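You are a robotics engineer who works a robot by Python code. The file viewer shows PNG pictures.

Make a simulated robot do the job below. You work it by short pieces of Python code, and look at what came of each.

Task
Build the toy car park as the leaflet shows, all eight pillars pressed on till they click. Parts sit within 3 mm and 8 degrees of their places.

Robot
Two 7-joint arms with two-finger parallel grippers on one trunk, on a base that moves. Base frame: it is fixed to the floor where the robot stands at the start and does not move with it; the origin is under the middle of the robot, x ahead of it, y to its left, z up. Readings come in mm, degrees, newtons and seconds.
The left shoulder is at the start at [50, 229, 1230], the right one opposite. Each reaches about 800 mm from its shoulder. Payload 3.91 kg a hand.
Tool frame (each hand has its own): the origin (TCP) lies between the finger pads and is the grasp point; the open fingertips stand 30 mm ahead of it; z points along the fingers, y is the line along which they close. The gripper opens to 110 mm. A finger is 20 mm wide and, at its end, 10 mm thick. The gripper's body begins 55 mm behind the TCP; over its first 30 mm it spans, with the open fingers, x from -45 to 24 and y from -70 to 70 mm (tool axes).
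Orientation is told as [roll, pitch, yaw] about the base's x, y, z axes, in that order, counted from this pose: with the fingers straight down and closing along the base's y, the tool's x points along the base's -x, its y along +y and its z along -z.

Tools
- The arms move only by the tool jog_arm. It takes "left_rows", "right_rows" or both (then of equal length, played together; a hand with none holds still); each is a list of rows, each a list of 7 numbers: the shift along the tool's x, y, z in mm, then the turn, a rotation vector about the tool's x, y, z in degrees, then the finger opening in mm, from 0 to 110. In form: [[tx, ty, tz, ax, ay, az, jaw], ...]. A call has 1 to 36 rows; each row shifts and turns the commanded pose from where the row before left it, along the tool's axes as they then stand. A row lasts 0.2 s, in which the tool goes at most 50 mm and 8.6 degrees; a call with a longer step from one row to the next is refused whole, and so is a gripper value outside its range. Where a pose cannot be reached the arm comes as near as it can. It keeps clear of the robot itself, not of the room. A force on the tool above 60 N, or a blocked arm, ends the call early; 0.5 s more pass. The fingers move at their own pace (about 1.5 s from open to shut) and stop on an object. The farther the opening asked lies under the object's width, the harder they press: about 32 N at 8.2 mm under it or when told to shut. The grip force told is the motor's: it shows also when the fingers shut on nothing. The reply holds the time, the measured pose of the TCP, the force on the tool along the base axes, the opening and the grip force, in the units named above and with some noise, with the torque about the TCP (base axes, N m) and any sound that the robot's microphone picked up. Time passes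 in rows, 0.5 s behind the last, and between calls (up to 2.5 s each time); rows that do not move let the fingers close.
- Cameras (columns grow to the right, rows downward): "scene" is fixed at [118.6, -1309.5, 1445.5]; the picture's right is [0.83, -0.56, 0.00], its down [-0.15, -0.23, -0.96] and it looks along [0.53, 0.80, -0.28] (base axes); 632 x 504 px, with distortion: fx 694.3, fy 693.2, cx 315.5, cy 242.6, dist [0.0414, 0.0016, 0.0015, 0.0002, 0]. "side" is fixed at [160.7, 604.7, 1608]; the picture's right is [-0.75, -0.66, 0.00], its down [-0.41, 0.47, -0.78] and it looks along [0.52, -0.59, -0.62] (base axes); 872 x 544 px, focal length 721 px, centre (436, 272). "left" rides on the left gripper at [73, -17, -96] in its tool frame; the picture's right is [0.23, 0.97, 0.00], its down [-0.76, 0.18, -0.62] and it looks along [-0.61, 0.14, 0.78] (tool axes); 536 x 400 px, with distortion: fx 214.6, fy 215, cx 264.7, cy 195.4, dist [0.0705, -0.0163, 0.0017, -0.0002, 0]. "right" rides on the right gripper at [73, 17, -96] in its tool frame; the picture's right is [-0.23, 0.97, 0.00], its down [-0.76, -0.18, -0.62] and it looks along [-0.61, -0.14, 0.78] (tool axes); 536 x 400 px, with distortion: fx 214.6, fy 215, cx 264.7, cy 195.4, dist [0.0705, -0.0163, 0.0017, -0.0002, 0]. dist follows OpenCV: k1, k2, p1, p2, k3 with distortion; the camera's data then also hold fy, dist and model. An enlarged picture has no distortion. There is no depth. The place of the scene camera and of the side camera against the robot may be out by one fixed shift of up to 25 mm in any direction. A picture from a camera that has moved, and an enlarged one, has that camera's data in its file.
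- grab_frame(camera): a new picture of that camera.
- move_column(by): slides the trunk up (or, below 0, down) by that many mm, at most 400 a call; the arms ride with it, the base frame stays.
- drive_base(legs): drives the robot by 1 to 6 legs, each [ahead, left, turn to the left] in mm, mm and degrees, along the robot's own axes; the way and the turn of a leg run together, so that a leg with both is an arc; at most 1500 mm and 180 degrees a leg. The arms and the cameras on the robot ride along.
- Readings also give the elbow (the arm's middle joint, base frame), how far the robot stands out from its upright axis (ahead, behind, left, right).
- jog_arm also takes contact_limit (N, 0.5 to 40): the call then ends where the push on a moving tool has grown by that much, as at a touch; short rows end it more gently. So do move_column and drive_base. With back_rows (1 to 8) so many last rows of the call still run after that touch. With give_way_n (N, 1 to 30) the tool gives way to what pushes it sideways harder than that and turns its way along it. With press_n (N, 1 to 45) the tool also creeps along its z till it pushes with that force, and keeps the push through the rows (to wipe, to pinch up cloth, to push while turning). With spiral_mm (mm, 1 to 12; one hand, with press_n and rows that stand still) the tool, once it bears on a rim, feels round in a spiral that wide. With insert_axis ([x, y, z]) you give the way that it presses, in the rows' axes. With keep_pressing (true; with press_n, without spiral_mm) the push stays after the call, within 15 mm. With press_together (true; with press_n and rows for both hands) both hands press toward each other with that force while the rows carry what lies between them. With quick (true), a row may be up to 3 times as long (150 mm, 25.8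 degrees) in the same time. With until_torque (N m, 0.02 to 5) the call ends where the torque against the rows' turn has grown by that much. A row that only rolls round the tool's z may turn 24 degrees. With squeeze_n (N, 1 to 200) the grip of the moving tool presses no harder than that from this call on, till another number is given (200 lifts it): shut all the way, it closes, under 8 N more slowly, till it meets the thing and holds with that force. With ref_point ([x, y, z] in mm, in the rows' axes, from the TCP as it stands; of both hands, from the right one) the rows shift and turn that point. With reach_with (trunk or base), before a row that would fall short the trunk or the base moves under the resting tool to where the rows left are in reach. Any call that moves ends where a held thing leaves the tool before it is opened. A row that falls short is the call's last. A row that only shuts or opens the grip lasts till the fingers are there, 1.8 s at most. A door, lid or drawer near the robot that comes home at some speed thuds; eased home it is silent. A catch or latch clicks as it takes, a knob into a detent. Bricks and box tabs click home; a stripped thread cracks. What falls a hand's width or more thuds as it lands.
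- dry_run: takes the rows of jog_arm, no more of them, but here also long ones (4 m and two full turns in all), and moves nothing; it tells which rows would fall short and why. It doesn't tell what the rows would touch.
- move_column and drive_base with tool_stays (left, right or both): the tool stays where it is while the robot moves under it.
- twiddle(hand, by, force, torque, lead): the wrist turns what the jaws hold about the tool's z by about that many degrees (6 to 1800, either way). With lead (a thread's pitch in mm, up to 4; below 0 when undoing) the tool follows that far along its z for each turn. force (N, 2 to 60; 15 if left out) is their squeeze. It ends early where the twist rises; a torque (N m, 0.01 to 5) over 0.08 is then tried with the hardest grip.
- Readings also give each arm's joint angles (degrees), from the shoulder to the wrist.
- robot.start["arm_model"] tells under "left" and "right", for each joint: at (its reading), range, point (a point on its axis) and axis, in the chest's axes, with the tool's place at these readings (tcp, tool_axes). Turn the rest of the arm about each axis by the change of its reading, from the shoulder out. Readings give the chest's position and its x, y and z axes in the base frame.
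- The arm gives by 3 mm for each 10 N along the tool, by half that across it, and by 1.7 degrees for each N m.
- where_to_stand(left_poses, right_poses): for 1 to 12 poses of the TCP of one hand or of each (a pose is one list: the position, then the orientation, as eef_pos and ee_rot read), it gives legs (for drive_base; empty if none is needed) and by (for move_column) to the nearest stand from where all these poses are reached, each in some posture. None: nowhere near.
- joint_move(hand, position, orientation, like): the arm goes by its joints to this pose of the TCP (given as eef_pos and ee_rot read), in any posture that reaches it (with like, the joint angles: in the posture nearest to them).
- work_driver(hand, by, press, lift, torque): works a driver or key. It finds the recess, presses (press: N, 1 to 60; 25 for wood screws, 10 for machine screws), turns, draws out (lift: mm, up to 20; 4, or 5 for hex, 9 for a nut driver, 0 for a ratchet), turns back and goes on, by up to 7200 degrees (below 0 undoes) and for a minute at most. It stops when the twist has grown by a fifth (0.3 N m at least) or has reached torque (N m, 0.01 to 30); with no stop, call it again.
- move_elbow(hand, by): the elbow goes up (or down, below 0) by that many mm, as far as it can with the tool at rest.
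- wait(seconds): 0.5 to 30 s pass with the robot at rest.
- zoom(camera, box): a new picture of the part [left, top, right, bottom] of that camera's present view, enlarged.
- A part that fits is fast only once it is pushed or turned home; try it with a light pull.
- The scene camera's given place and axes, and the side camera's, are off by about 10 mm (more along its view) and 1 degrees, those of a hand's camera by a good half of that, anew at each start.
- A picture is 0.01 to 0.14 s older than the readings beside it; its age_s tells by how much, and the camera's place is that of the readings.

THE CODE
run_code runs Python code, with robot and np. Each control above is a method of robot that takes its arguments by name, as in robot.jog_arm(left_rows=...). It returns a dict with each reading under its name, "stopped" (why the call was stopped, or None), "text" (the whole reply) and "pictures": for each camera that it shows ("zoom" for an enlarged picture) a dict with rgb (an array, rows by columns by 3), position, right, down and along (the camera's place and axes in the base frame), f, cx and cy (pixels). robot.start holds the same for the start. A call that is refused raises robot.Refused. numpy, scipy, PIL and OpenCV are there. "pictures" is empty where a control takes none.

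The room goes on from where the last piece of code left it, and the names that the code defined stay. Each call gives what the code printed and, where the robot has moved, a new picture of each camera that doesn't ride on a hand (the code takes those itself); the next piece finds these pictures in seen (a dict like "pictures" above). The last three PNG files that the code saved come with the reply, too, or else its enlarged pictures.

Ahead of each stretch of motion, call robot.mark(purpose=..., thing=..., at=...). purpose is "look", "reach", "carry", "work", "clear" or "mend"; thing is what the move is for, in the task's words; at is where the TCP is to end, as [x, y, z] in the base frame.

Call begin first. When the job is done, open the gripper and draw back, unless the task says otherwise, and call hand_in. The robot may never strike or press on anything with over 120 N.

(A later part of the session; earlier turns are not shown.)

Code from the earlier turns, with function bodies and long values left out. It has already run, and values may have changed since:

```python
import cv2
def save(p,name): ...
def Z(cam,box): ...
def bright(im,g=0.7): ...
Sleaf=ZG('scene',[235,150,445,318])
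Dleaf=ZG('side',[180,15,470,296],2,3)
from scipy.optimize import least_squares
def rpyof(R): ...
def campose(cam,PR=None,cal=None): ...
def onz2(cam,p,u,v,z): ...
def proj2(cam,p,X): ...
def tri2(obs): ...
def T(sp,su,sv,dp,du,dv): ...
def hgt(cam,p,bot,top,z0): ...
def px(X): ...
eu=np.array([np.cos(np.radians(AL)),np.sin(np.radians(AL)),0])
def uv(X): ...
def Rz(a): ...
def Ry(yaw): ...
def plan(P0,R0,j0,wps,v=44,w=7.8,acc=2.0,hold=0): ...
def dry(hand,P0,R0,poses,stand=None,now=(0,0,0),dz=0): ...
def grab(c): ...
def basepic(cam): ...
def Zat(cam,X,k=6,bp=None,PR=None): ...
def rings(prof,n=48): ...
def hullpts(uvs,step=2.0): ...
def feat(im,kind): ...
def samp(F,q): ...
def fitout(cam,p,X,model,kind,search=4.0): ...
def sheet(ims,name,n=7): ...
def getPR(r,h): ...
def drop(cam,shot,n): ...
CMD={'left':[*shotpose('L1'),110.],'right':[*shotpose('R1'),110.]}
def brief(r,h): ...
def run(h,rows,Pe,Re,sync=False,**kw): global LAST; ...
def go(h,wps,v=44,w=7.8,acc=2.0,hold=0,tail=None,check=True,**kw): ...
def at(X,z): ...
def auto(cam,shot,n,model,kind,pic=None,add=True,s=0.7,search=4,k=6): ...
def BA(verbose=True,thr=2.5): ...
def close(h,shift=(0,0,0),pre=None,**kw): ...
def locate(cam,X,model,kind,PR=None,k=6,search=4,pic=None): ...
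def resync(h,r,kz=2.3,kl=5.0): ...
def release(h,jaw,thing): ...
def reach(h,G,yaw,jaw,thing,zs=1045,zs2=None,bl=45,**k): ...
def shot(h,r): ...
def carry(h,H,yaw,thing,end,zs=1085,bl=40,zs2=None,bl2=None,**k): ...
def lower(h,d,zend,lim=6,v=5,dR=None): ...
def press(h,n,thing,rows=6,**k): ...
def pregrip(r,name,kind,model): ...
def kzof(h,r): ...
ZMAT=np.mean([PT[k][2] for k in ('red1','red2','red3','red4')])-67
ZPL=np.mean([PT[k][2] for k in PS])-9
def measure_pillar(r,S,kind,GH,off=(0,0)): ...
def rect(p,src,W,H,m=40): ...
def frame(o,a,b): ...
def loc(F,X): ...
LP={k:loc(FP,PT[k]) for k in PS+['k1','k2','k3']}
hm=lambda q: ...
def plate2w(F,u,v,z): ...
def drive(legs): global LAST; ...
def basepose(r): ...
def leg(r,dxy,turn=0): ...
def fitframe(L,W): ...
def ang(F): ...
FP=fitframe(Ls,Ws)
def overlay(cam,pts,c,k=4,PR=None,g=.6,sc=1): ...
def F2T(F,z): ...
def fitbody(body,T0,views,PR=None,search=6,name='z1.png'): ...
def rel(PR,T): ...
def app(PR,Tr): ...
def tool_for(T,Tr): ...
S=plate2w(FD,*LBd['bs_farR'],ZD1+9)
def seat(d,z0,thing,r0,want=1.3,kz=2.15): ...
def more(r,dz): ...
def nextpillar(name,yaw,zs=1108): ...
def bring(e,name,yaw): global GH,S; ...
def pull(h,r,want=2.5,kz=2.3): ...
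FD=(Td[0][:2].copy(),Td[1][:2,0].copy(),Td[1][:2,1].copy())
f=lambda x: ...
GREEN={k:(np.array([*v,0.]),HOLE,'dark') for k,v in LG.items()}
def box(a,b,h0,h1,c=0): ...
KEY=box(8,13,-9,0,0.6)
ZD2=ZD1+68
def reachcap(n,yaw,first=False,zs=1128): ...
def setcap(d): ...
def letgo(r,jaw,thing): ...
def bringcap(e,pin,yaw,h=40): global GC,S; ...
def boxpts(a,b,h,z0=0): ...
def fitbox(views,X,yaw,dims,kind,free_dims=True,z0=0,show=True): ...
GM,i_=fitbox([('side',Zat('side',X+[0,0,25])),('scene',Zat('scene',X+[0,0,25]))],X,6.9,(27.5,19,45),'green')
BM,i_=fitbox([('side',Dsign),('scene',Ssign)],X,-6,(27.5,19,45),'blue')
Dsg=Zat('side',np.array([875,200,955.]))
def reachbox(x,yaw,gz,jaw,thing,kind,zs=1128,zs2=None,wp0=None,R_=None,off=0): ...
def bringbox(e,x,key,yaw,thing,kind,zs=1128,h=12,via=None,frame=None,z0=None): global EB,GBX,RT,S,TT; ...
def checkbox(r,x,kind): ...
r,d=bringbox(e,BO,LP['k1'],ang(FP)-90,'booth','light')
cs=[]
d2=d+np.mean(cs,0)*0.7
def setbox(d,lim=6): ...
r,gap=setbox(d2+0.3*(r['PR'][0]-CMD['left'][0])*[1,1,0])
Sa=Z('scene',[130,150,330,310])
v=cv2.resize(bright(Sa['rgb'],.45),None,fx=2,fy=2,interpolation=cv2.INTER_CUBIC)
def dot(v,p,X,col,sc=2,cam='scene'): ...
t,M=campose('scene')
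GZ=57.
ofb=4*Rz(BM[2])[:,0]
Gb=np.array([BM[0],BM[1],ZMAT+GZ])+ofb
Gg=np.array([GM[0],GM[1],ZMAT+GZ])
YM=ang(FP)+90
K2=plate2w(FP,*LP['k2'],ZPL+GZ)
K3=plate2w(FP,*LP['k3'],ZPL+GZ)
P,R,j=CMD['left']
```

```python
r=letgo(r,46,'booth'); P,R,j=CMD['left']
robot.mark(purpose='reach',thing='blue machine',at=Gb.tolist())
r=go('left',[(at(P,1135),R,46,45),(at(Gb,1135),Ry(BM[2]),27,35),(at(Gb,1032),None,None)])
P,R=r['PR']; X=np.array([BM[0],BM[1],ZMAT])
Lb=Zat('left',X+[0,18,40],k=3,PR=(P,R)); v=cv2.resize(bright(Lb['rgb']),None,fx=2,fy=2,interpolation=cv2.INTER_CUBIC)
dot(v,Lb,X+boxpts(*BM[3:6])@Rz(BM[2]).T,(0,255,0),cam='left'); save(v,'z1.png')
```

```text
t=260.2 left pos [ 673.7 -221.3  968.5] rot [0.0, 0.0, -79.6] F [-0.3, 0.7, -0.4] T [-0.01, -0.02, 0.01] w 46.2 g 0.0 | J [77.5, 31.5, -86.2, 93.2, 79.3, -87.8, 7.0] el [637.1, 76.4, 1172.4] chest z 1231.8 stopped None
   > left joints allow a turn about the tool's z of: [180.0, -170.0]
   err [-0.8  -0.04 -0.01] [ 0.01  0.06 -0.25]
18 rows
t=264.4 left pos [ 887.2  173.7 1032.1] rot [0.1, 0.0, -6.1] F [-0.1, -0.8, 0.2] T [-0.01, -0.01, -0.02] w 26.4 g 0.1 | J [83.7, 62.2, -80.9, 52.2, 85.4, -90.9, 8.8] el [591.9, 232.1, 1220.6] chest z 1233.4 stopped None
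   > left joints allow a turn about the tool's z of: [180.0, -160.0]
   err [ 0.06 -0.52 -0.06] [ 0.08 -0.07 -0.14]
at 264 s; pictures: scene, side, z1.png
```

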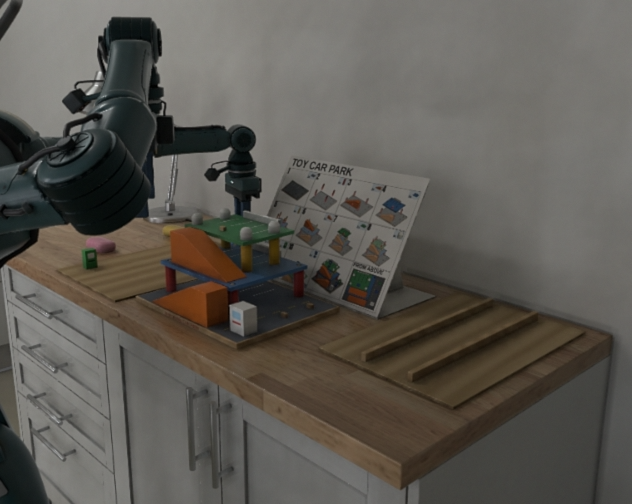

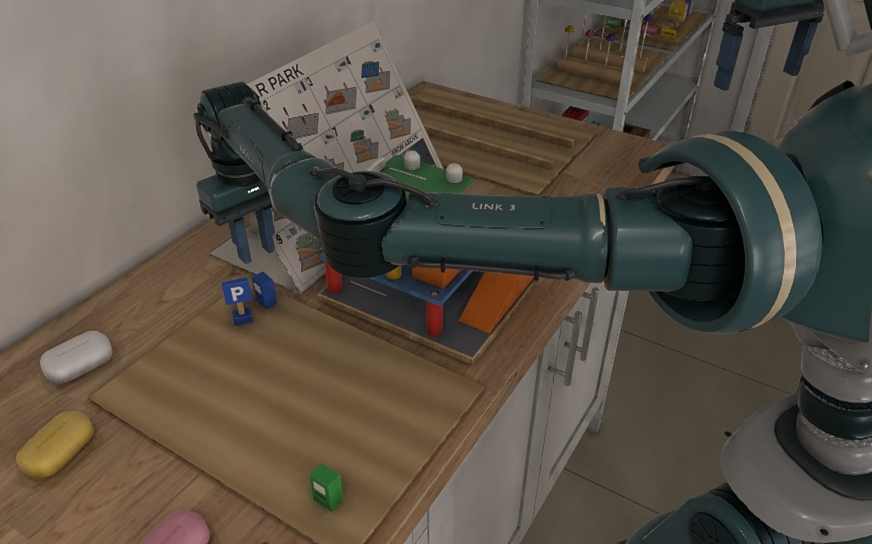

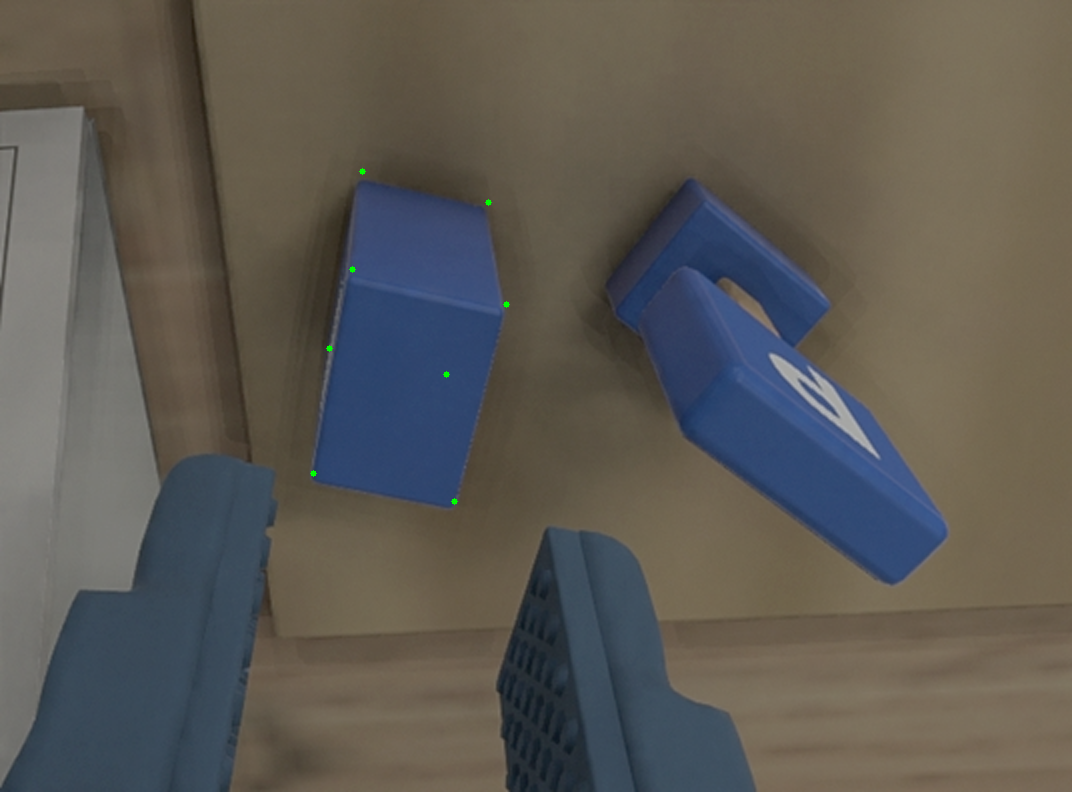

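```python
q=lambda u,v:(u/2-.25,v/2-.25)
# sign plate top corners: hand camera and side camera
print(tri2([('left',Lb,*q(742,362)),('side',Dsg,412,194)]),tri2([('left',Lb,*q(950,528)),('side',Dsg,262,230)]),tri2([('left',Lb,*q(895,587)),('side',Dsg,255,214)]),tri2([('left',Lb,*q(680,431)),('side',Dsg,408,182)]))
Xs=tri2([('left',Lb,*q(895,587)),('side',Dsg,255,214)])[0]; zt=Xs[2]
Cs=np.array([onz2('left',Lb,*q(*c),zt) for c in [(742,362),(950,528),(895,587),(680,431)]])
print(Cs,(Cs-P)@R)
ctr=Cs.mean(0); ax=(Cs[1]-Cs[0]+Cs[2]-Cs[3])/2; print(ctr,np.linalg.norm(ax),np.degrees(np.arctan2(ax[1],ax[0])),np.linalg.norm(Cs[3]-Cs[0]))
y,ims=fitbox([('left',Zat('left',X+[0,0,25],k=4,PR=(P,R)))],X,BM[2],tuple(BM[3:6]),'blue',free_dims=False); print(R.T@(np.array([y[0],y[1],ZMAT])-P))
```

```text
(array([864.1, 208.2, 989.4]), [0.2, 0.2]) (array([880.8, 238. , 987.8]), [0.1, 0.1]) (array([889.4, 234.7, 986.2]), [0.5, 0.5]) (array([873.1, 204. , 986. ]), [0.5, 0.5])
[[865.  209.  986.2]
 [881.5 238.7 986.2]
 [889.9 235.  986.2]
 [873.4 204.3 986.2]] [[25.4 32.8 45.7]
 [12.1 64.1 45.8]
 [ 3.4 61.3 45.8]
 [16.5 29.  45.7]]
[877.4 221.7 986.2] 34.43023737198631 61.391481797911965 9.658137563383747
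box [883.7 174.5  -6.1  27.3  19.4  46. ] med res 0.04865472809627066
[  3.2   0.3 117. ]
at 264 s; pictures: 910_zoom.png
```

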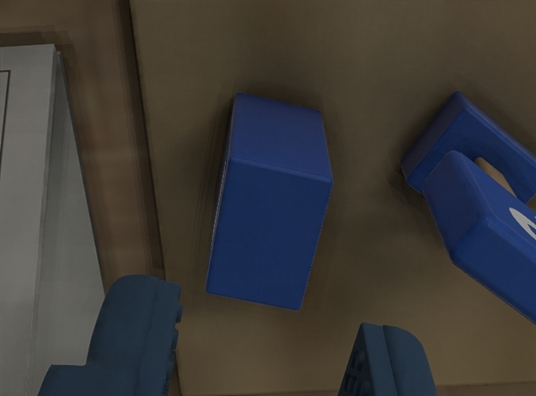

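```python
Pc=CMD['left'][0]
r=go('left',[(at(Pc,Gb[2])+[0,0.3,0],None,27)],v=14,check=False); P,R=r['PR']
y,ims=fitbox([('left',Zat('left',X+[0,0,25],k=2.6,PR=(P,R)))],X,BM[2],tuple(BM[3:6]),'blue',free_dims=False); e=R.T@(np.array([y[0],y[1],ZMAT])-P); print(e)
r=close('left',(0,e[1],0),24) if abs(e[1])>0.8 else close('left')
EB=np.array([e[0],0,e[2]]); S=plate2w(FP,*LP['k2'],ZPL); RT=Ry(YM); TT=S-RT@EB; P,R,j=CMD['left']
robot.mark(purpose='carry',thing='blue machine',at=TT.tolist())
r=go('left',[(at(P,1060),R,0,0),(at(P,1162)-15*eu,R,0,35),(at(TT,1162),RT,0,25),(at(TT,1100),None,0)])
print(r['left_elbow'])
```

```text
7 rows
t=266.1 left pos [887.2 175.8 972.6] rot [0.1, 0.0, -6.1] F [-0.8, 0.4, -0.3] T [0.04, -0.01, -0.01] w 26.4 g 0.0 | J [76.2, 60.5, -80.4, 49.4, 86.4, -83.7, 7.6] el [593.8, 227.6, 1199.5] chest z 1233.4 stopped None
   > left joints allow a turn about the tool's z of: [180.0, -160.0]
   err [1.   0.59 0.06] [ 0.04 -0.07 -0.11]
box [883.7 174.8  -5.8  27.3  19.4  46. ] med res 0.0898689716675588
[ 3.9 -0.7 57.1]
t=266.7 left pos [887.2 175.7 972.6] rot [0.1, 0.0, -6.1] F [-0.4, -0.4, 1.2] T [-0.02, 0.0, 0.01] w 19.2 g 32.6 | J [76.2, 60.5, -80.4, 49.4, 86.4, -83.7, 7.6] el [593.8, 227.6, 1199.5] chest z 1233.4 stopped None
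   > left_mean force: [-0.07, -0.08, -0.3]
   > right_mean force: [0.15, -0.03, -0.21]
   > left joints allow a turn about the tool's z of: [180.0, -160.0]
   err [1.01 0.48 0.06] [ 0.03 -0.07 -0.11]
22 rows
t=271.6 left pos [ 771.5 -198.6 1100. ] rot [0.2, 0.0, 100.5] F [-0.5, 0.1, 0.4] T [-0.01, 0.04, 0.0] w 19.1 g 32.3 | J [93.2, 30.3, -83.8, 72.9, 90.5, -98.3, 168.4] el [643.0, 69.6, 1248.1] chest z 1229.2 stopped None
   > left joints allow a turn about the tool's z of: [340.0, 0.0]
   err [-0.01  1.31 -0.22] [-0.03  0.2  -0.19]
[643.0, 69.6, 1248.1]
at 272 s; pictures: scene, side, 914_zoom.png
```

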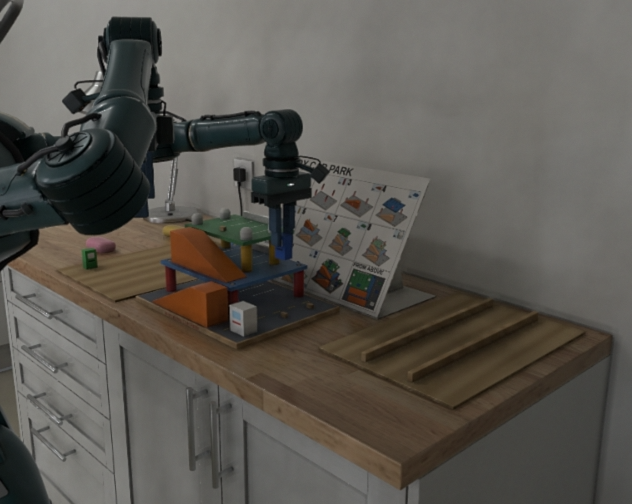

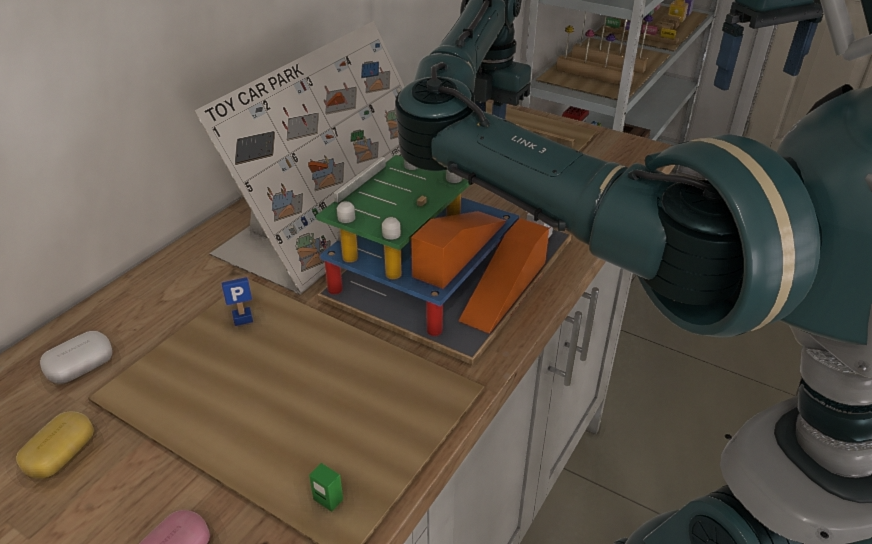

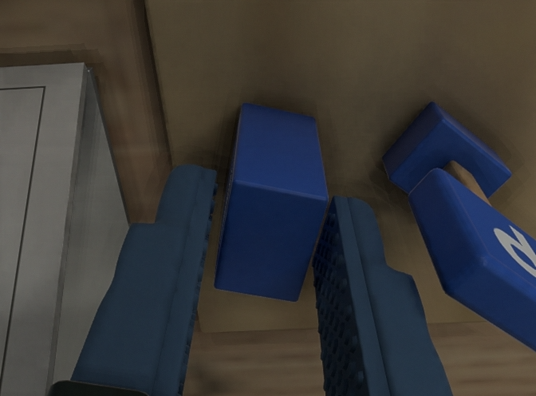

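```python
def keyoff(r,keys):
    cs=[]
    for k in keys:
        X1=plate2w(FP,*LP[k],ZPL+9); Xh,im,_,q=locate('left',X1,KEY@Rz(ang(FP)).T,'wood',r['PR']); print(k,Xh-X1,q); cs.append(Xh-X1)
    return np.mean(cs,0)
keyoff(r,['k2','k3'])
r=go('left',[(TT+[0,-0.6,21],None,0)],v=22)
d=checkbox(r,BM,'blue'); ko=keyoff(r,['k3'])
```

```text
k2 [-0.   1.2  0. ] (0.25, 0.5)
k3 [0.2 1.1 0. ] (0.09, 0.53)
7 rows
t=273.5 left pos [ 771.3 -200.3 1001.6] rot [0.2, 0.0, 100.4] F [0.1, 0.6, -0.4] T [-0.02, 0.02, -0.04] w 19.1 g 31.7 | J [84.9, 30.6, -87.9, 73.6, 86.1, -88.2, 168.5] el [640.5, 69.4, 1204.3] chest z 1227.1 stopped None
   > left joints allow a turn about the tool's z of: [340.0, 0.0]
   err [-0.46 -0.21  0.15] [-0.03  0.21 -0.2 ]
box [ 771.3 -204.7  102.6   27.3   19.4   46. ] med res 0.14186225873780012
in hand [ 3.7  0.3 57.1] 2.121390420292343
d [1.  0.7 0. ] height 21.149053831068272 yaw off -1.918330108881392
k3 [-0.  -0.1  0. ] (0.0, 0.45)
at 273 s; pictures: scene, side, z1.png, z3.png
```

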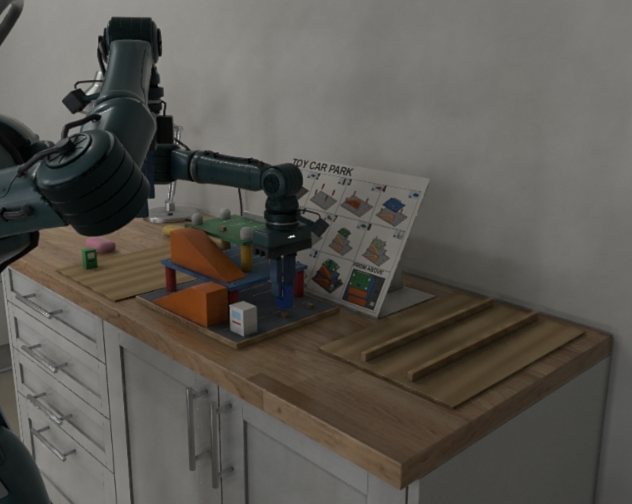

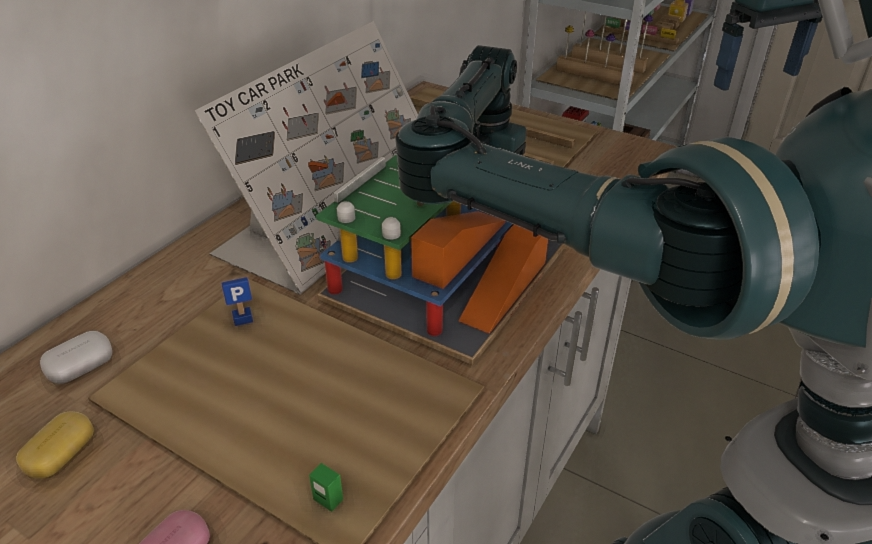

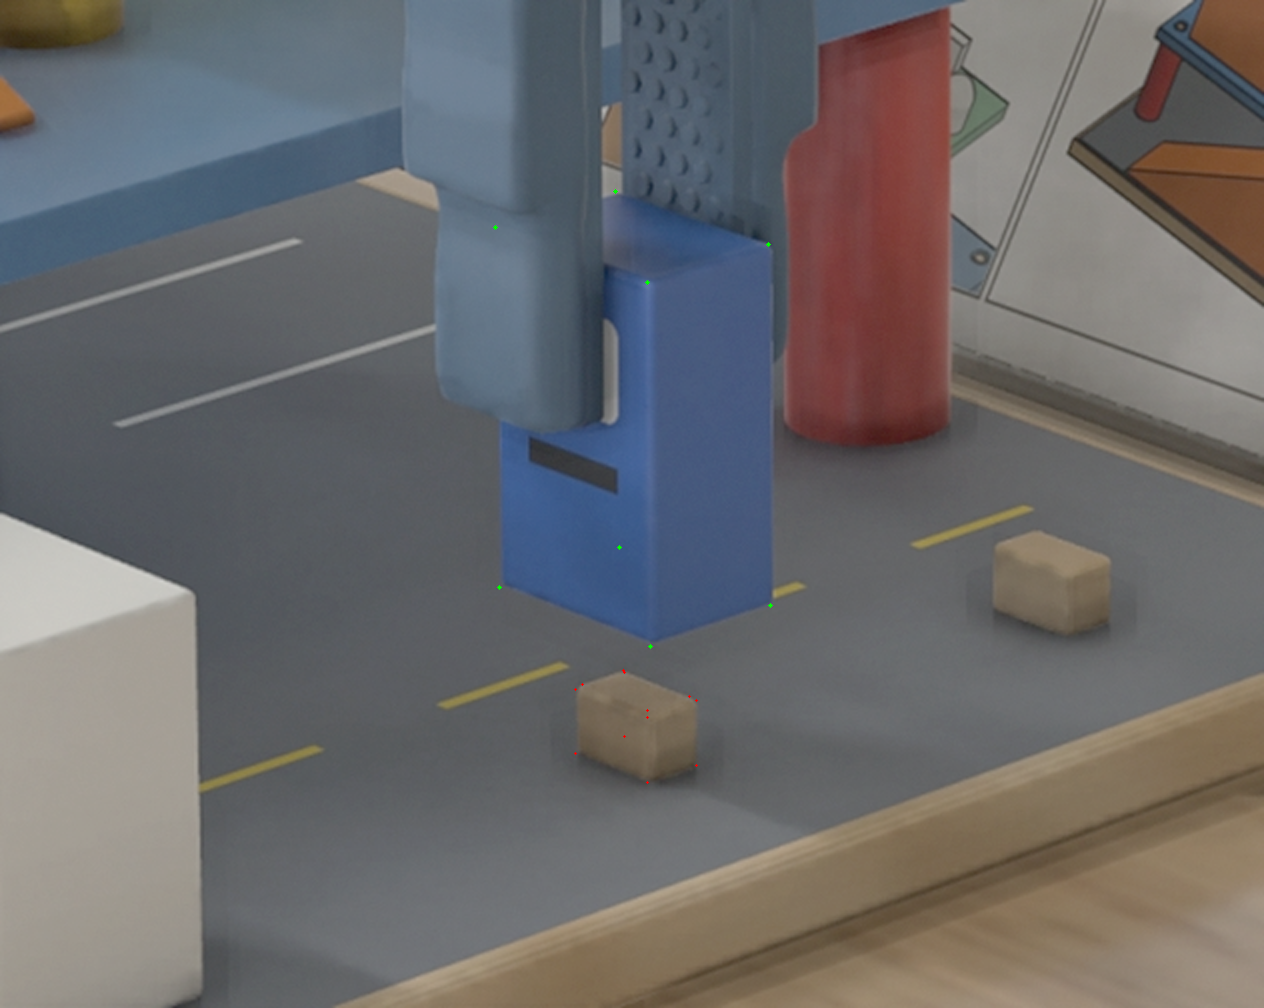

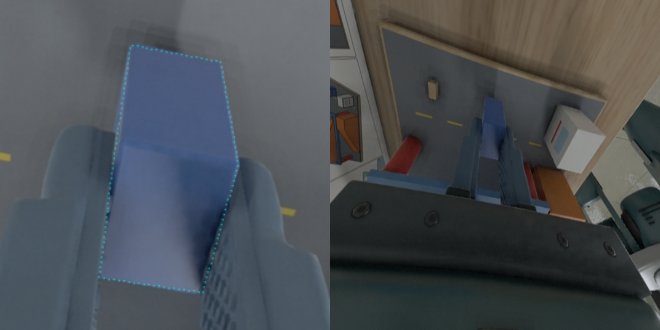

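```python
r,gap=setbox(np.array([0.4,0.55,0]))
assert gap<1.8
import shutil; shutil.copy('z1.png','z2.png')
r=letgo(r,32,'blue machine'); P,R,j=CMD['left']
r,e=reachbox(GM,GM[2],GZ,34,'green machine','green',zs2=1110,wp0=[(at(P,1135),R,j,35)])
```

```text
9 rows
t=275.4 left pos [ 771.9 -199.4  979.9] rot [0.2, 0.0, 100.5] F [-0.1, 0.0, 2.7] T [0.03, 0.02, 0.02] w 19.1 g 31.9 | J [83.0, 30.4, -89.4, 72.8, 85.3, -85.4, 168.1] el [639.9, 68.2, 1196.4] chest z 1229.1 stopped None
   > left joints allow a turn about the tool's z of: [340.0, 0.0]
   err [-0.21  0.2   1.14] [-0.07  0.17 -0.19]
gap -0.66103478826642 [ 0.2  0.2 -0.7]
t=276.1 left pos [ 771.8 -199.4  979.6] rot [0.1, 0.0, 100.5] F [-0.2, 0.3, 0.5] T [0.0, 0.0, 0.0] w 32.0 g 0.1 | J [83.0, 30.4, -89.4, 72.9, 85.2, -85.4, 168.2] el [639.9, 68.2, 1196.4] chest z 1229.0 stopped None
   > left joints allow a turn about the tool's z of: [340.0, 0.0]
   err [-0.34  0.19 -0.28] [-0.03  0.11 -0.19]
22 rows
t=281.0 left pos [561.8 339.4 972.9] rot [0.1, 0.3, 6.8] F [-0.4, -0.9, -0.7] T [0.03, 0.03, -0.01] w 32.7 g 0.0 | J [88.1, 130.1, -101.6, 113.3, 85.9, -77.8, 15.4] el [273.8, 366.4, 1228.9] chest z 1226.6 stopped None
   > left joints allow a turn about the tool's z of: [180.0, -160.0]
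   err [ 1.97 -0.05  0.57] [ 0.05  0.25 -0.07]
box [561.1 339.7   6.9  27.2  19.1  46.1] med res 0.10644122632928632
tool [ 1.2 -0.  57.6] yaw 0.04774659642361723
at 281 s; pictures: scene, side, z2.png, z1.png
```

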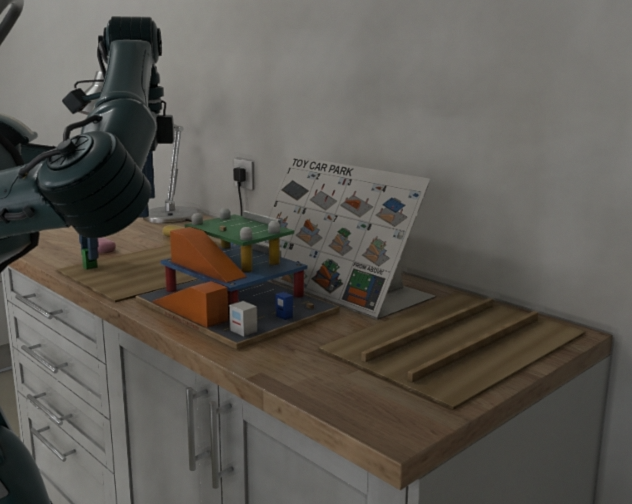

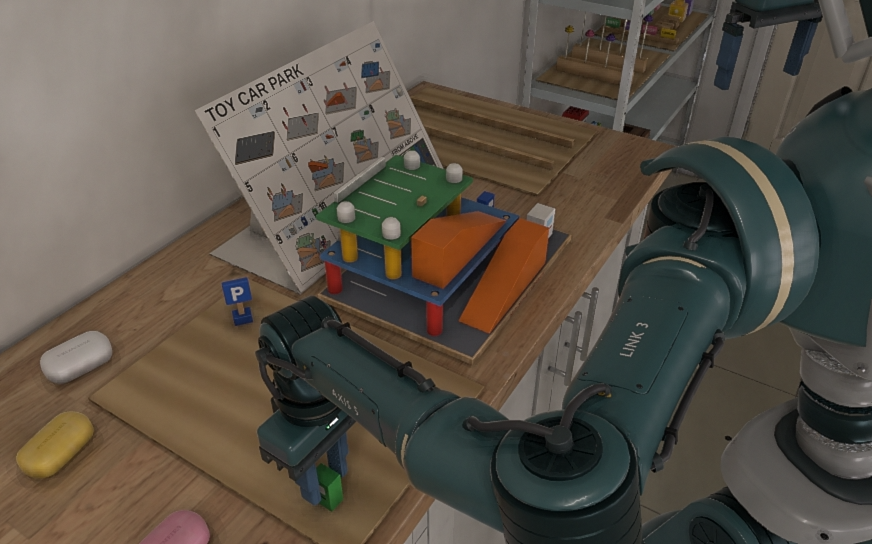

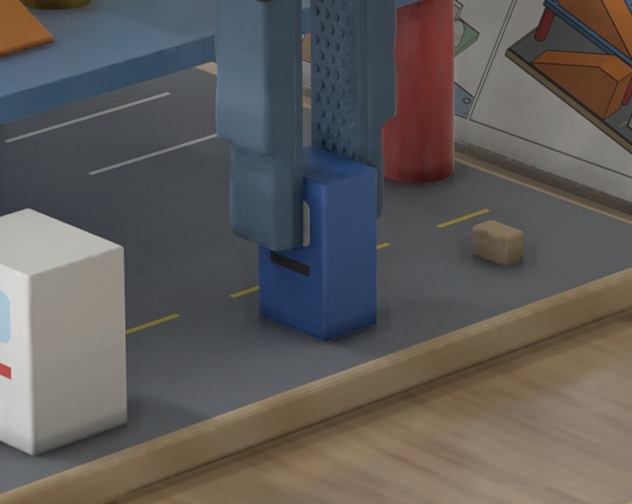

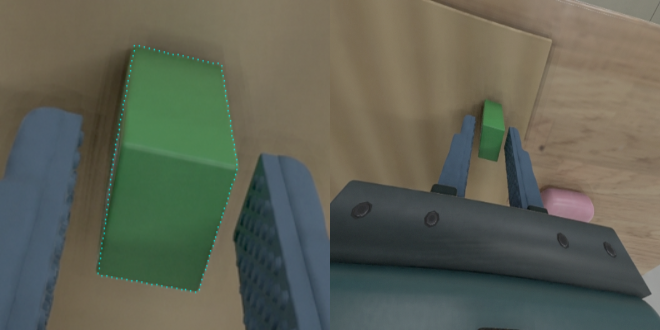

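```python
r,d=bringbox(e,GM,LP['k3'],YM,'green machine','green',zs=1157)
P,R=r['PR']
X1=plate2w(FP,*LP['k2'],ZPL); y,_=fitbox([('scene',Zat('scene',X1+[0,0,25]))],X1,YM,tuple(BM[3:6]),'blue',free_dims=False); print('blue machine',y[:2]-X1[:2],y[2]-YM)
```

```text
t=281.5 left pos [561.8 339.5 972.7] rot [0.1, 0.3, 6.8] F [1.0, 0.5, 0.0] T [0.0, 0.05, 0.02] w 19.0 g 31.8 | J [88.1, 130.1, -101.6, 113.3, 85.9, -77.8, 15.4] el [273.8, 366.4, 1228.9] chest z 1226.6 stopped None
   > left_mean force: [-0.19, 0.0, 0.08]
   > right_mean force: [0.38, -0.21, 0.01]
   > left joints allow a turn about the tool's z of: [180.0, -160.0]
   err [1.97 0.04 0.37] [ 0.05  0.25 -0.08]
23 rows
t=286.6 left pos [ 840.6 -189.7 1002.6] rot [0.0, -0.2, 100.7] F [0.0, -0.2, -0.1] T [-0.02, 0.03, 0.03] w 18.9 g 31.9 | J [84.6, 23.7, -85.7, 50.6, 84.8, -88.7, 152.6] el [638.3, 33.3, 1202.3] chest z 1227.7 stopped None
   > left joints allow a turn about the tool's z of: [320.0, -20.0]
   err [-0.71 -0.18  0.28] [0.21 0.03 0.04]
box [ 840.1 -190.8  100.7   27.2   19.1   46.1] med res 0.07245444978237454
in hand [ 1.   0.1 57.6] -0.009843842639241984
d [ 0.9 -0.2  0. ] height 21.277975591625818 yaw off -0.02811139966762255
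box [ 773.1 -203.3  100.6   27.3   19.4   46. ] med res 0.04717671828834261
blue machine [0.8 0.7] -0.02735679477294184
at 287 s; pictures: scene, side, z1.png, z3.png
```

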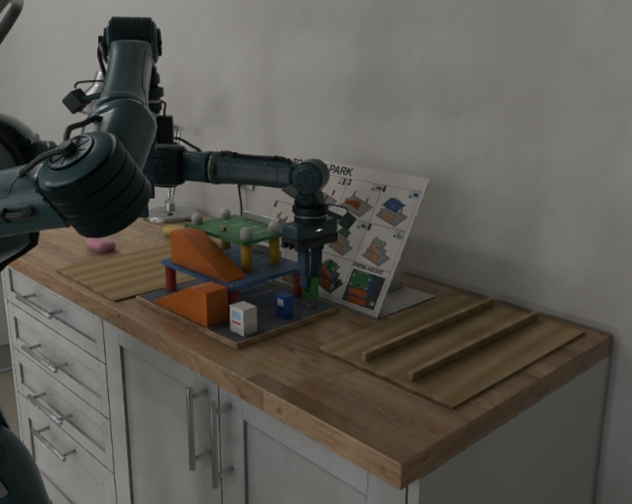

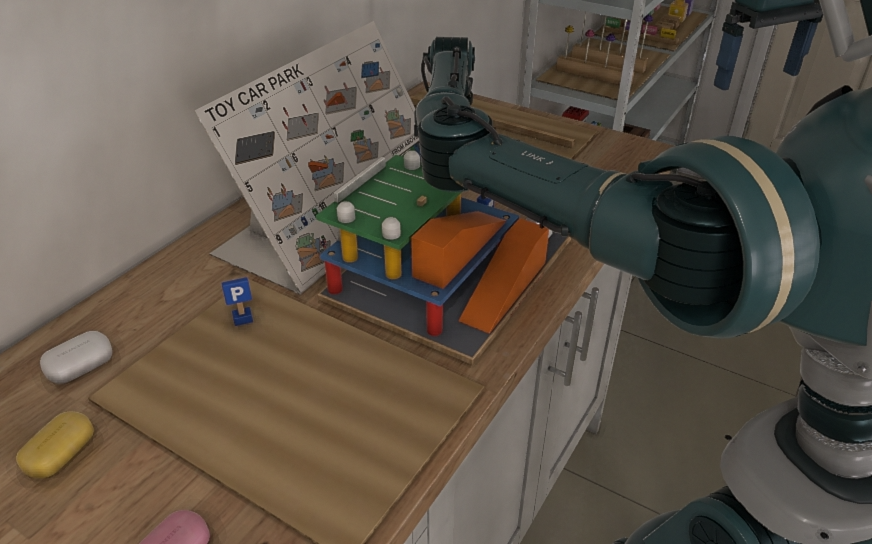

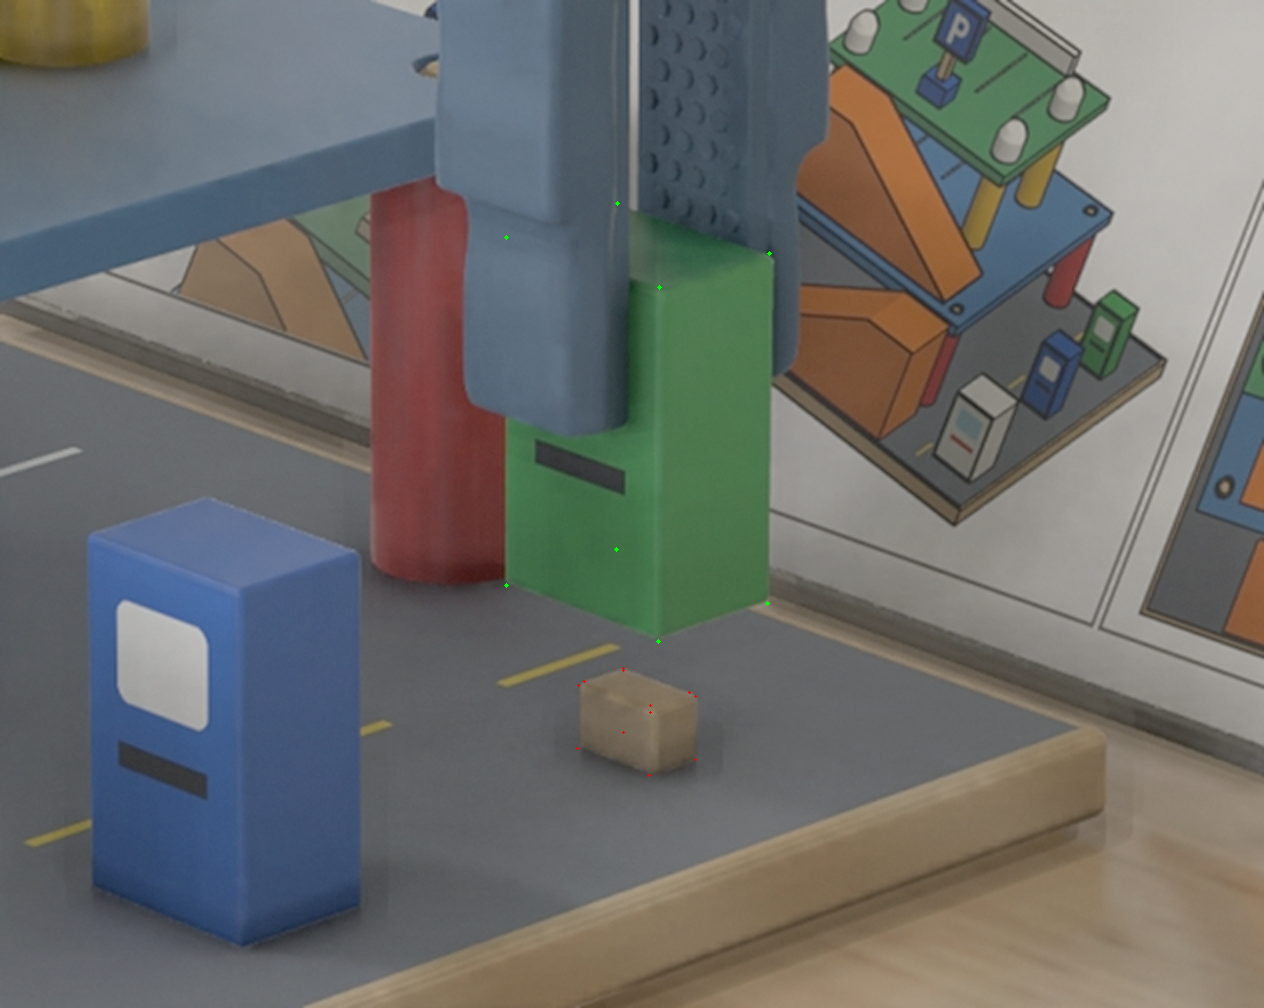

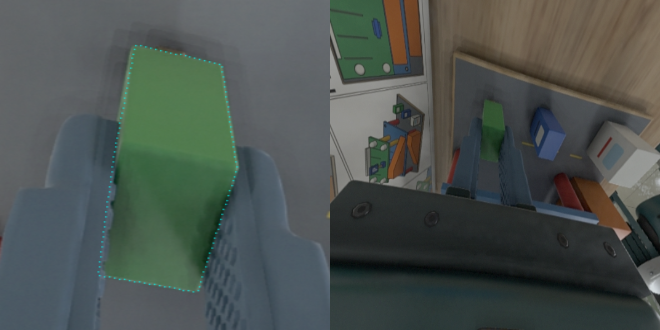

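```python
r,gap=setbox(np.array([0.3,0.0,0]))
assert gap<1.8
shutil.copy('z1.png','z2.png')
r=letgo(r,32,'green machine'); P,R,j=CMD['left']
# sign: base block from the side camera picture
SG=np.array([876.6,221.6,ZMAT]); YS=60.5
Gs=at(SG,ZMAT+72)
robot.mark(purpose='reach',thing='parking sign',at=Gs.tolist())
r=go('left',[(at(P,1137),R,j,35),(at(Gs,1125),Ry(YS),28,45),(Gs,None,None)]); P,R=r['PR']
SIGN=np.vstack([boxpts(26,20,14),boxpts(36,8,32,40)])
Ls_=Zat('left',SG+[0,0,40],k=2.3,PR=(P,R)); v=cv2.resize(bright(Ls_['rgb']),None,fx=2,fy=2,interpolation=cv2.INTER_CUBIC)
dot(v,Ls_,SG+SIGN@Rz(YS).T,(0,255,0),cam='left'); save(v,'z1.png')
v=cv2.resize(bright(Dsg['rgb']),None,fx=2,fy=2,interpolation=cv2.INTER_CUBIC); dot(v,Dsg,SG+SIGN@Rz(YS).T,(0,255,0),cam='side'); save(v[300:1000,400:1100],'z3.png')
```

```text
9 rows
t=288.6 left pos [ 841.9 -189.9  980.3] rot [0.0, -0.1, 100.7] F [-0.8, 0.7, 3.3] T [-0.01, -0.02, 0.02] w 18.9 g 32.1 | J [82.4, 23.3, -85.7, 49.6, 83.8, -86.6, 152.1] el [642.0, 30.0, 1190.0] chest z 1227.8 stopped None
   > left joints allow a turn about the tool's z of: [320.0, -20.0]
   err [ 0.61 -0.15  1.66] [ 0.14  0.04 -0.  ]
gap -0.13553876693447364 [ 0.9 -0.2 -0.1]
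t=289.3 left pos [ 841.8 -189.8  980.1] rot [0.0, -0.1, 100.7] F [-0.7, 0.2, 0.3] T [-0.03, 0.0, 0.0] w 31.7 g 0.0 | J [82.4, 23.4, -85.7, 49.8, 83.8, -86.6, 152.2] el [639.2, 31.0, 1190.7] chest z 1227.7 stopped None
   > left joints allow a turn about the tool's z of: [320.0, -20.0]
   err [ 0.44 -0.09 -0.24] [ 0.14  0.05 -0.01]
18 rows
t=293.4 left pos [878.3 222.  989. ] rot [0.1, 0.0, 60.8] F [-0.8, -0.2, -0.4] T [-0.03, 0.0, 0.01] w 28.1 g 0.0 | J [81.3, 65.4, -86.1, 48.7, 90.0, -84.8, 69.0] el [580.2, 246.0, 1207.5] chest z 1227.6 stopped None
   > left joints allow a turn about the tool's z of: [240.0, -100.0]
   err [1.91 0.59 1.72] [0.03 0.08 0.23]
at 293 s; pictures: scene, side, z2.png, z1.png, z3.png
```

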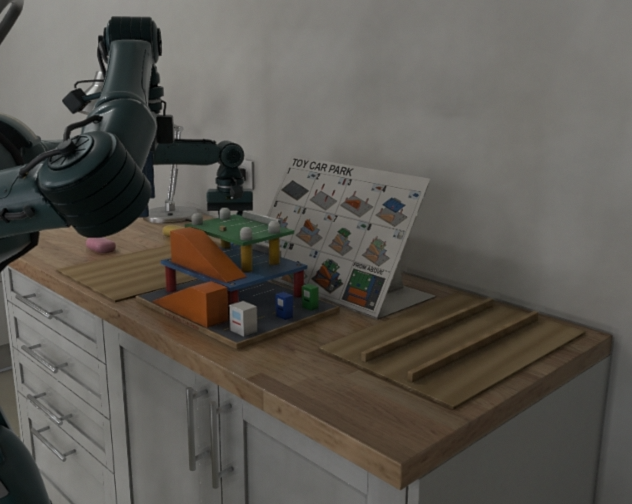

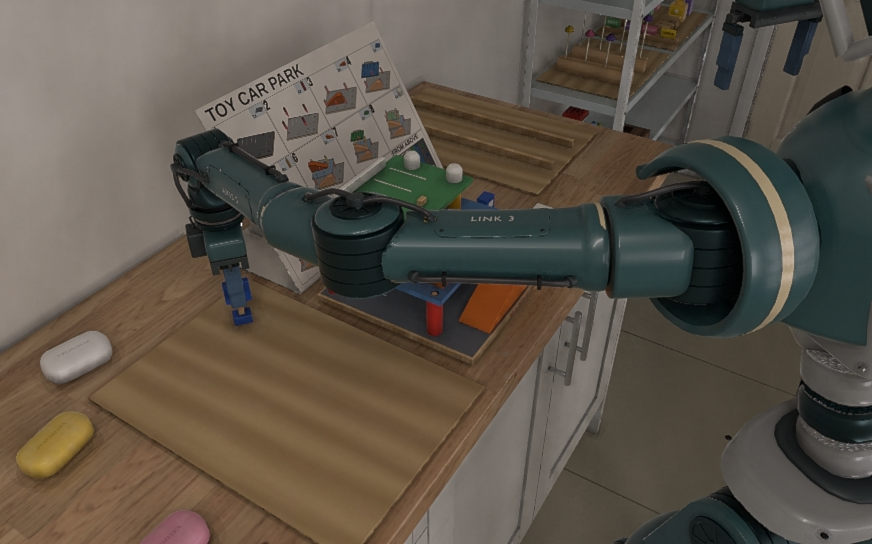

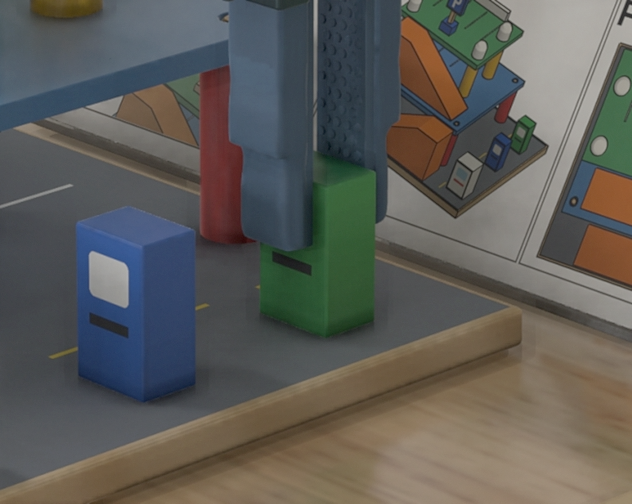

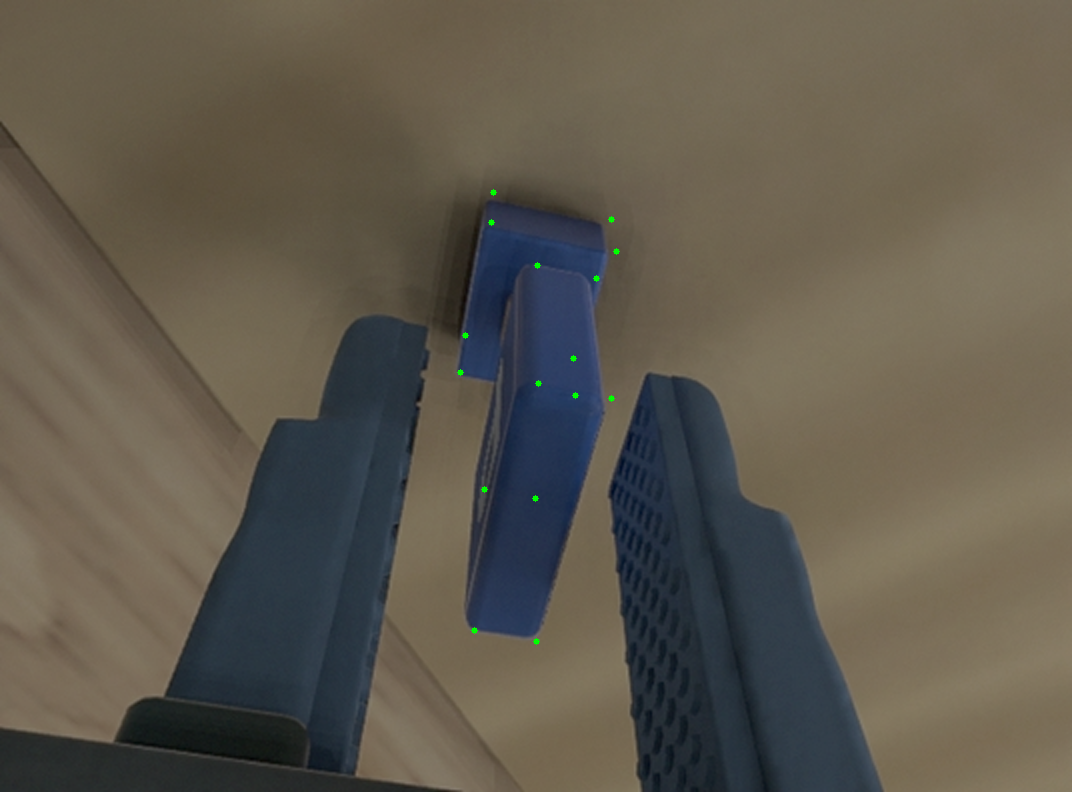

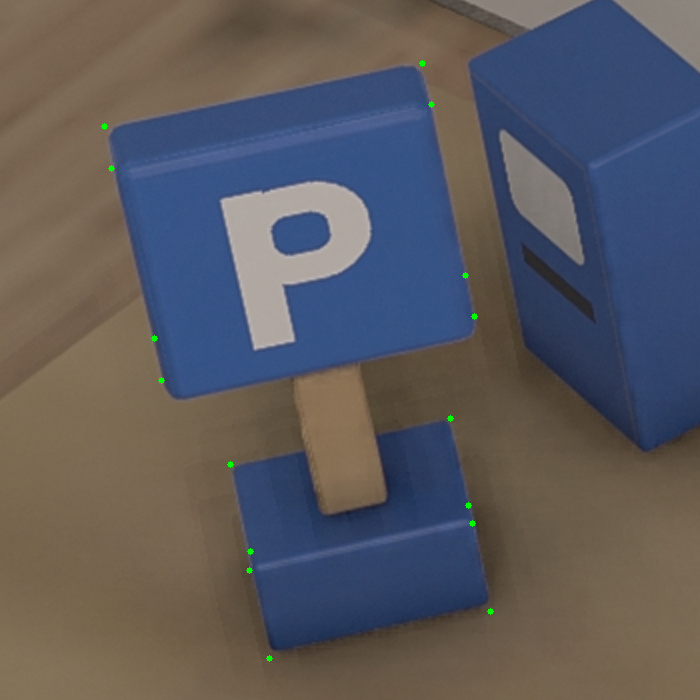

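```python
def signoff(p,PR,X,corners):
    P,R=PR; yw=rpyof(R)[2]; L=np.array([[-13,-9.6,0],[-13,9.6,0],[-13,9.6,14],[13,-9.6,14]],float)
    f=lambda x:(proj2('left',p,X+[x[0],x[1],0]+L@Rz(yw).T)-np.array([q(*c) for c in corners])).ravel()
    s_=least_squares(f,np.zeros(2)); print('res',f(s_.x)); return R.T@(X+[*s_.x,0]-P)
e=signoff(Ls_,(P,R),SG,[(484,200),(605,224),(608,257),(458,375)]); print(e)
GREEN['key']=(np.array([-11.1,19.1,9.]),KEY,'wood')
X0=plate2w(FD,-11.1,19.1,ZD2+9); o=[]
for c in ('scene',):
    Xk,im,(p,cc),qq=locate(c,X0,KEY@Rz(ang(FD)).T,'wood'); print(c,Xk-X0,cc-proj2(c,p,X0)[0],qq)
r=close('left',(0,e[1],0),18) if abs(e[1])>0.6 else close('left')
EB=np.array([e[0],0,e[2]]); S=plate2w(FD,-11.9,19.3,ZD2); RT=Ry(ang(FD)+90); TT=S-RT@EB; P,R,j=CMD['left']
robot.mark(purpose='carry',thing='parking sign',at=TT.tolist())
r=go('left',[(at(P,1174),R,0,40),(at(TT,1174),RT,0)],v=38)
P,R=r['PR']; X=P+R@EB
Ls_=Zat('left',X+[0,0,10],k=4,PR=(P,R)); v=cv2.resize(bright(Ls_['rgb']),None,fx=2,fy=2,interpolation=cv2.INTER_CUBIC)
dot(v,Ls_,X+boxpts(26,19.2,14)@Rz(rpyof(R)[2]).T,(0,255,0),cam='left'); dot(v,Ls_,S+[0,0,9]+box(8,13,-9,0)@Rz(ang(FD)).T,(255,0,0),cam='left'); save(v,'z1.png')
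p,v=overlay('scene',at(S,X[2])+boxpts(26,19.2,14)@RT.T*[1,1,-1],X+[0,0,-10],k=8,sc=2); dot(v,p,S+[0,0,9]+box(8,13,-9,0)@Rz(ang(FD)).T,(255,0,0)); save(v,'z2.png')
print(X-S)
```

```text
res [ 2.6 -0.8 -1.6  0.1 -0.6 -0.6 -0.4  1.3]
[ 0.2  0.5 73.7]
scene [-0.4  0.1  0. ] [-1.2  0.1] (-0.11, 0.2)
t=294.1 left pos [877.5 223.  987.5] rot [0.1, 0.0, 60.8] F [-0.7, 0.5, 0.4] T [0.02, 0.02, 0.01] w 9.1 g 32.2 | J [81.1, 65.4, -86.0, 48.7, 90.0, -84.6, 69.0] el [580.2, 246.0, 1207.5] chest z 1227.7 stopped None
   > left_mean force: [0.07, 0.05, -0.02]
   > right_mean force: [0.24, 0.09, -0.37]
   > left joints allow a turn about the tool's z of: [240.0, -100.0]
   err [0.91 0.67 0.45] [-0.01  0.12  0.22]
14 rows
t=297.3 left pos [ 741.1  -10.7 1175.7] rot [0.3, -0.2, 100.4] F [0.5, 0.2, -0.9] T [0.01, 0.03, 0.0] w 9.0 g 32.3 | J [103.8, 61.3, -83.1, 95.8, 99.3, -108.3, 162.0] el [590.1, 229.1, 1270.1] chest z 1227.2 stopped None
   > left joints allow a turn about the tool's z of: [330.0, -10.0]
   err [0.26 1.72 1.5 ] [ 0.05  0.41 -0.26]
[-0.3  1.8 42.5]
at 297 s; pictures: scene, side, z1.png, z2.png
```

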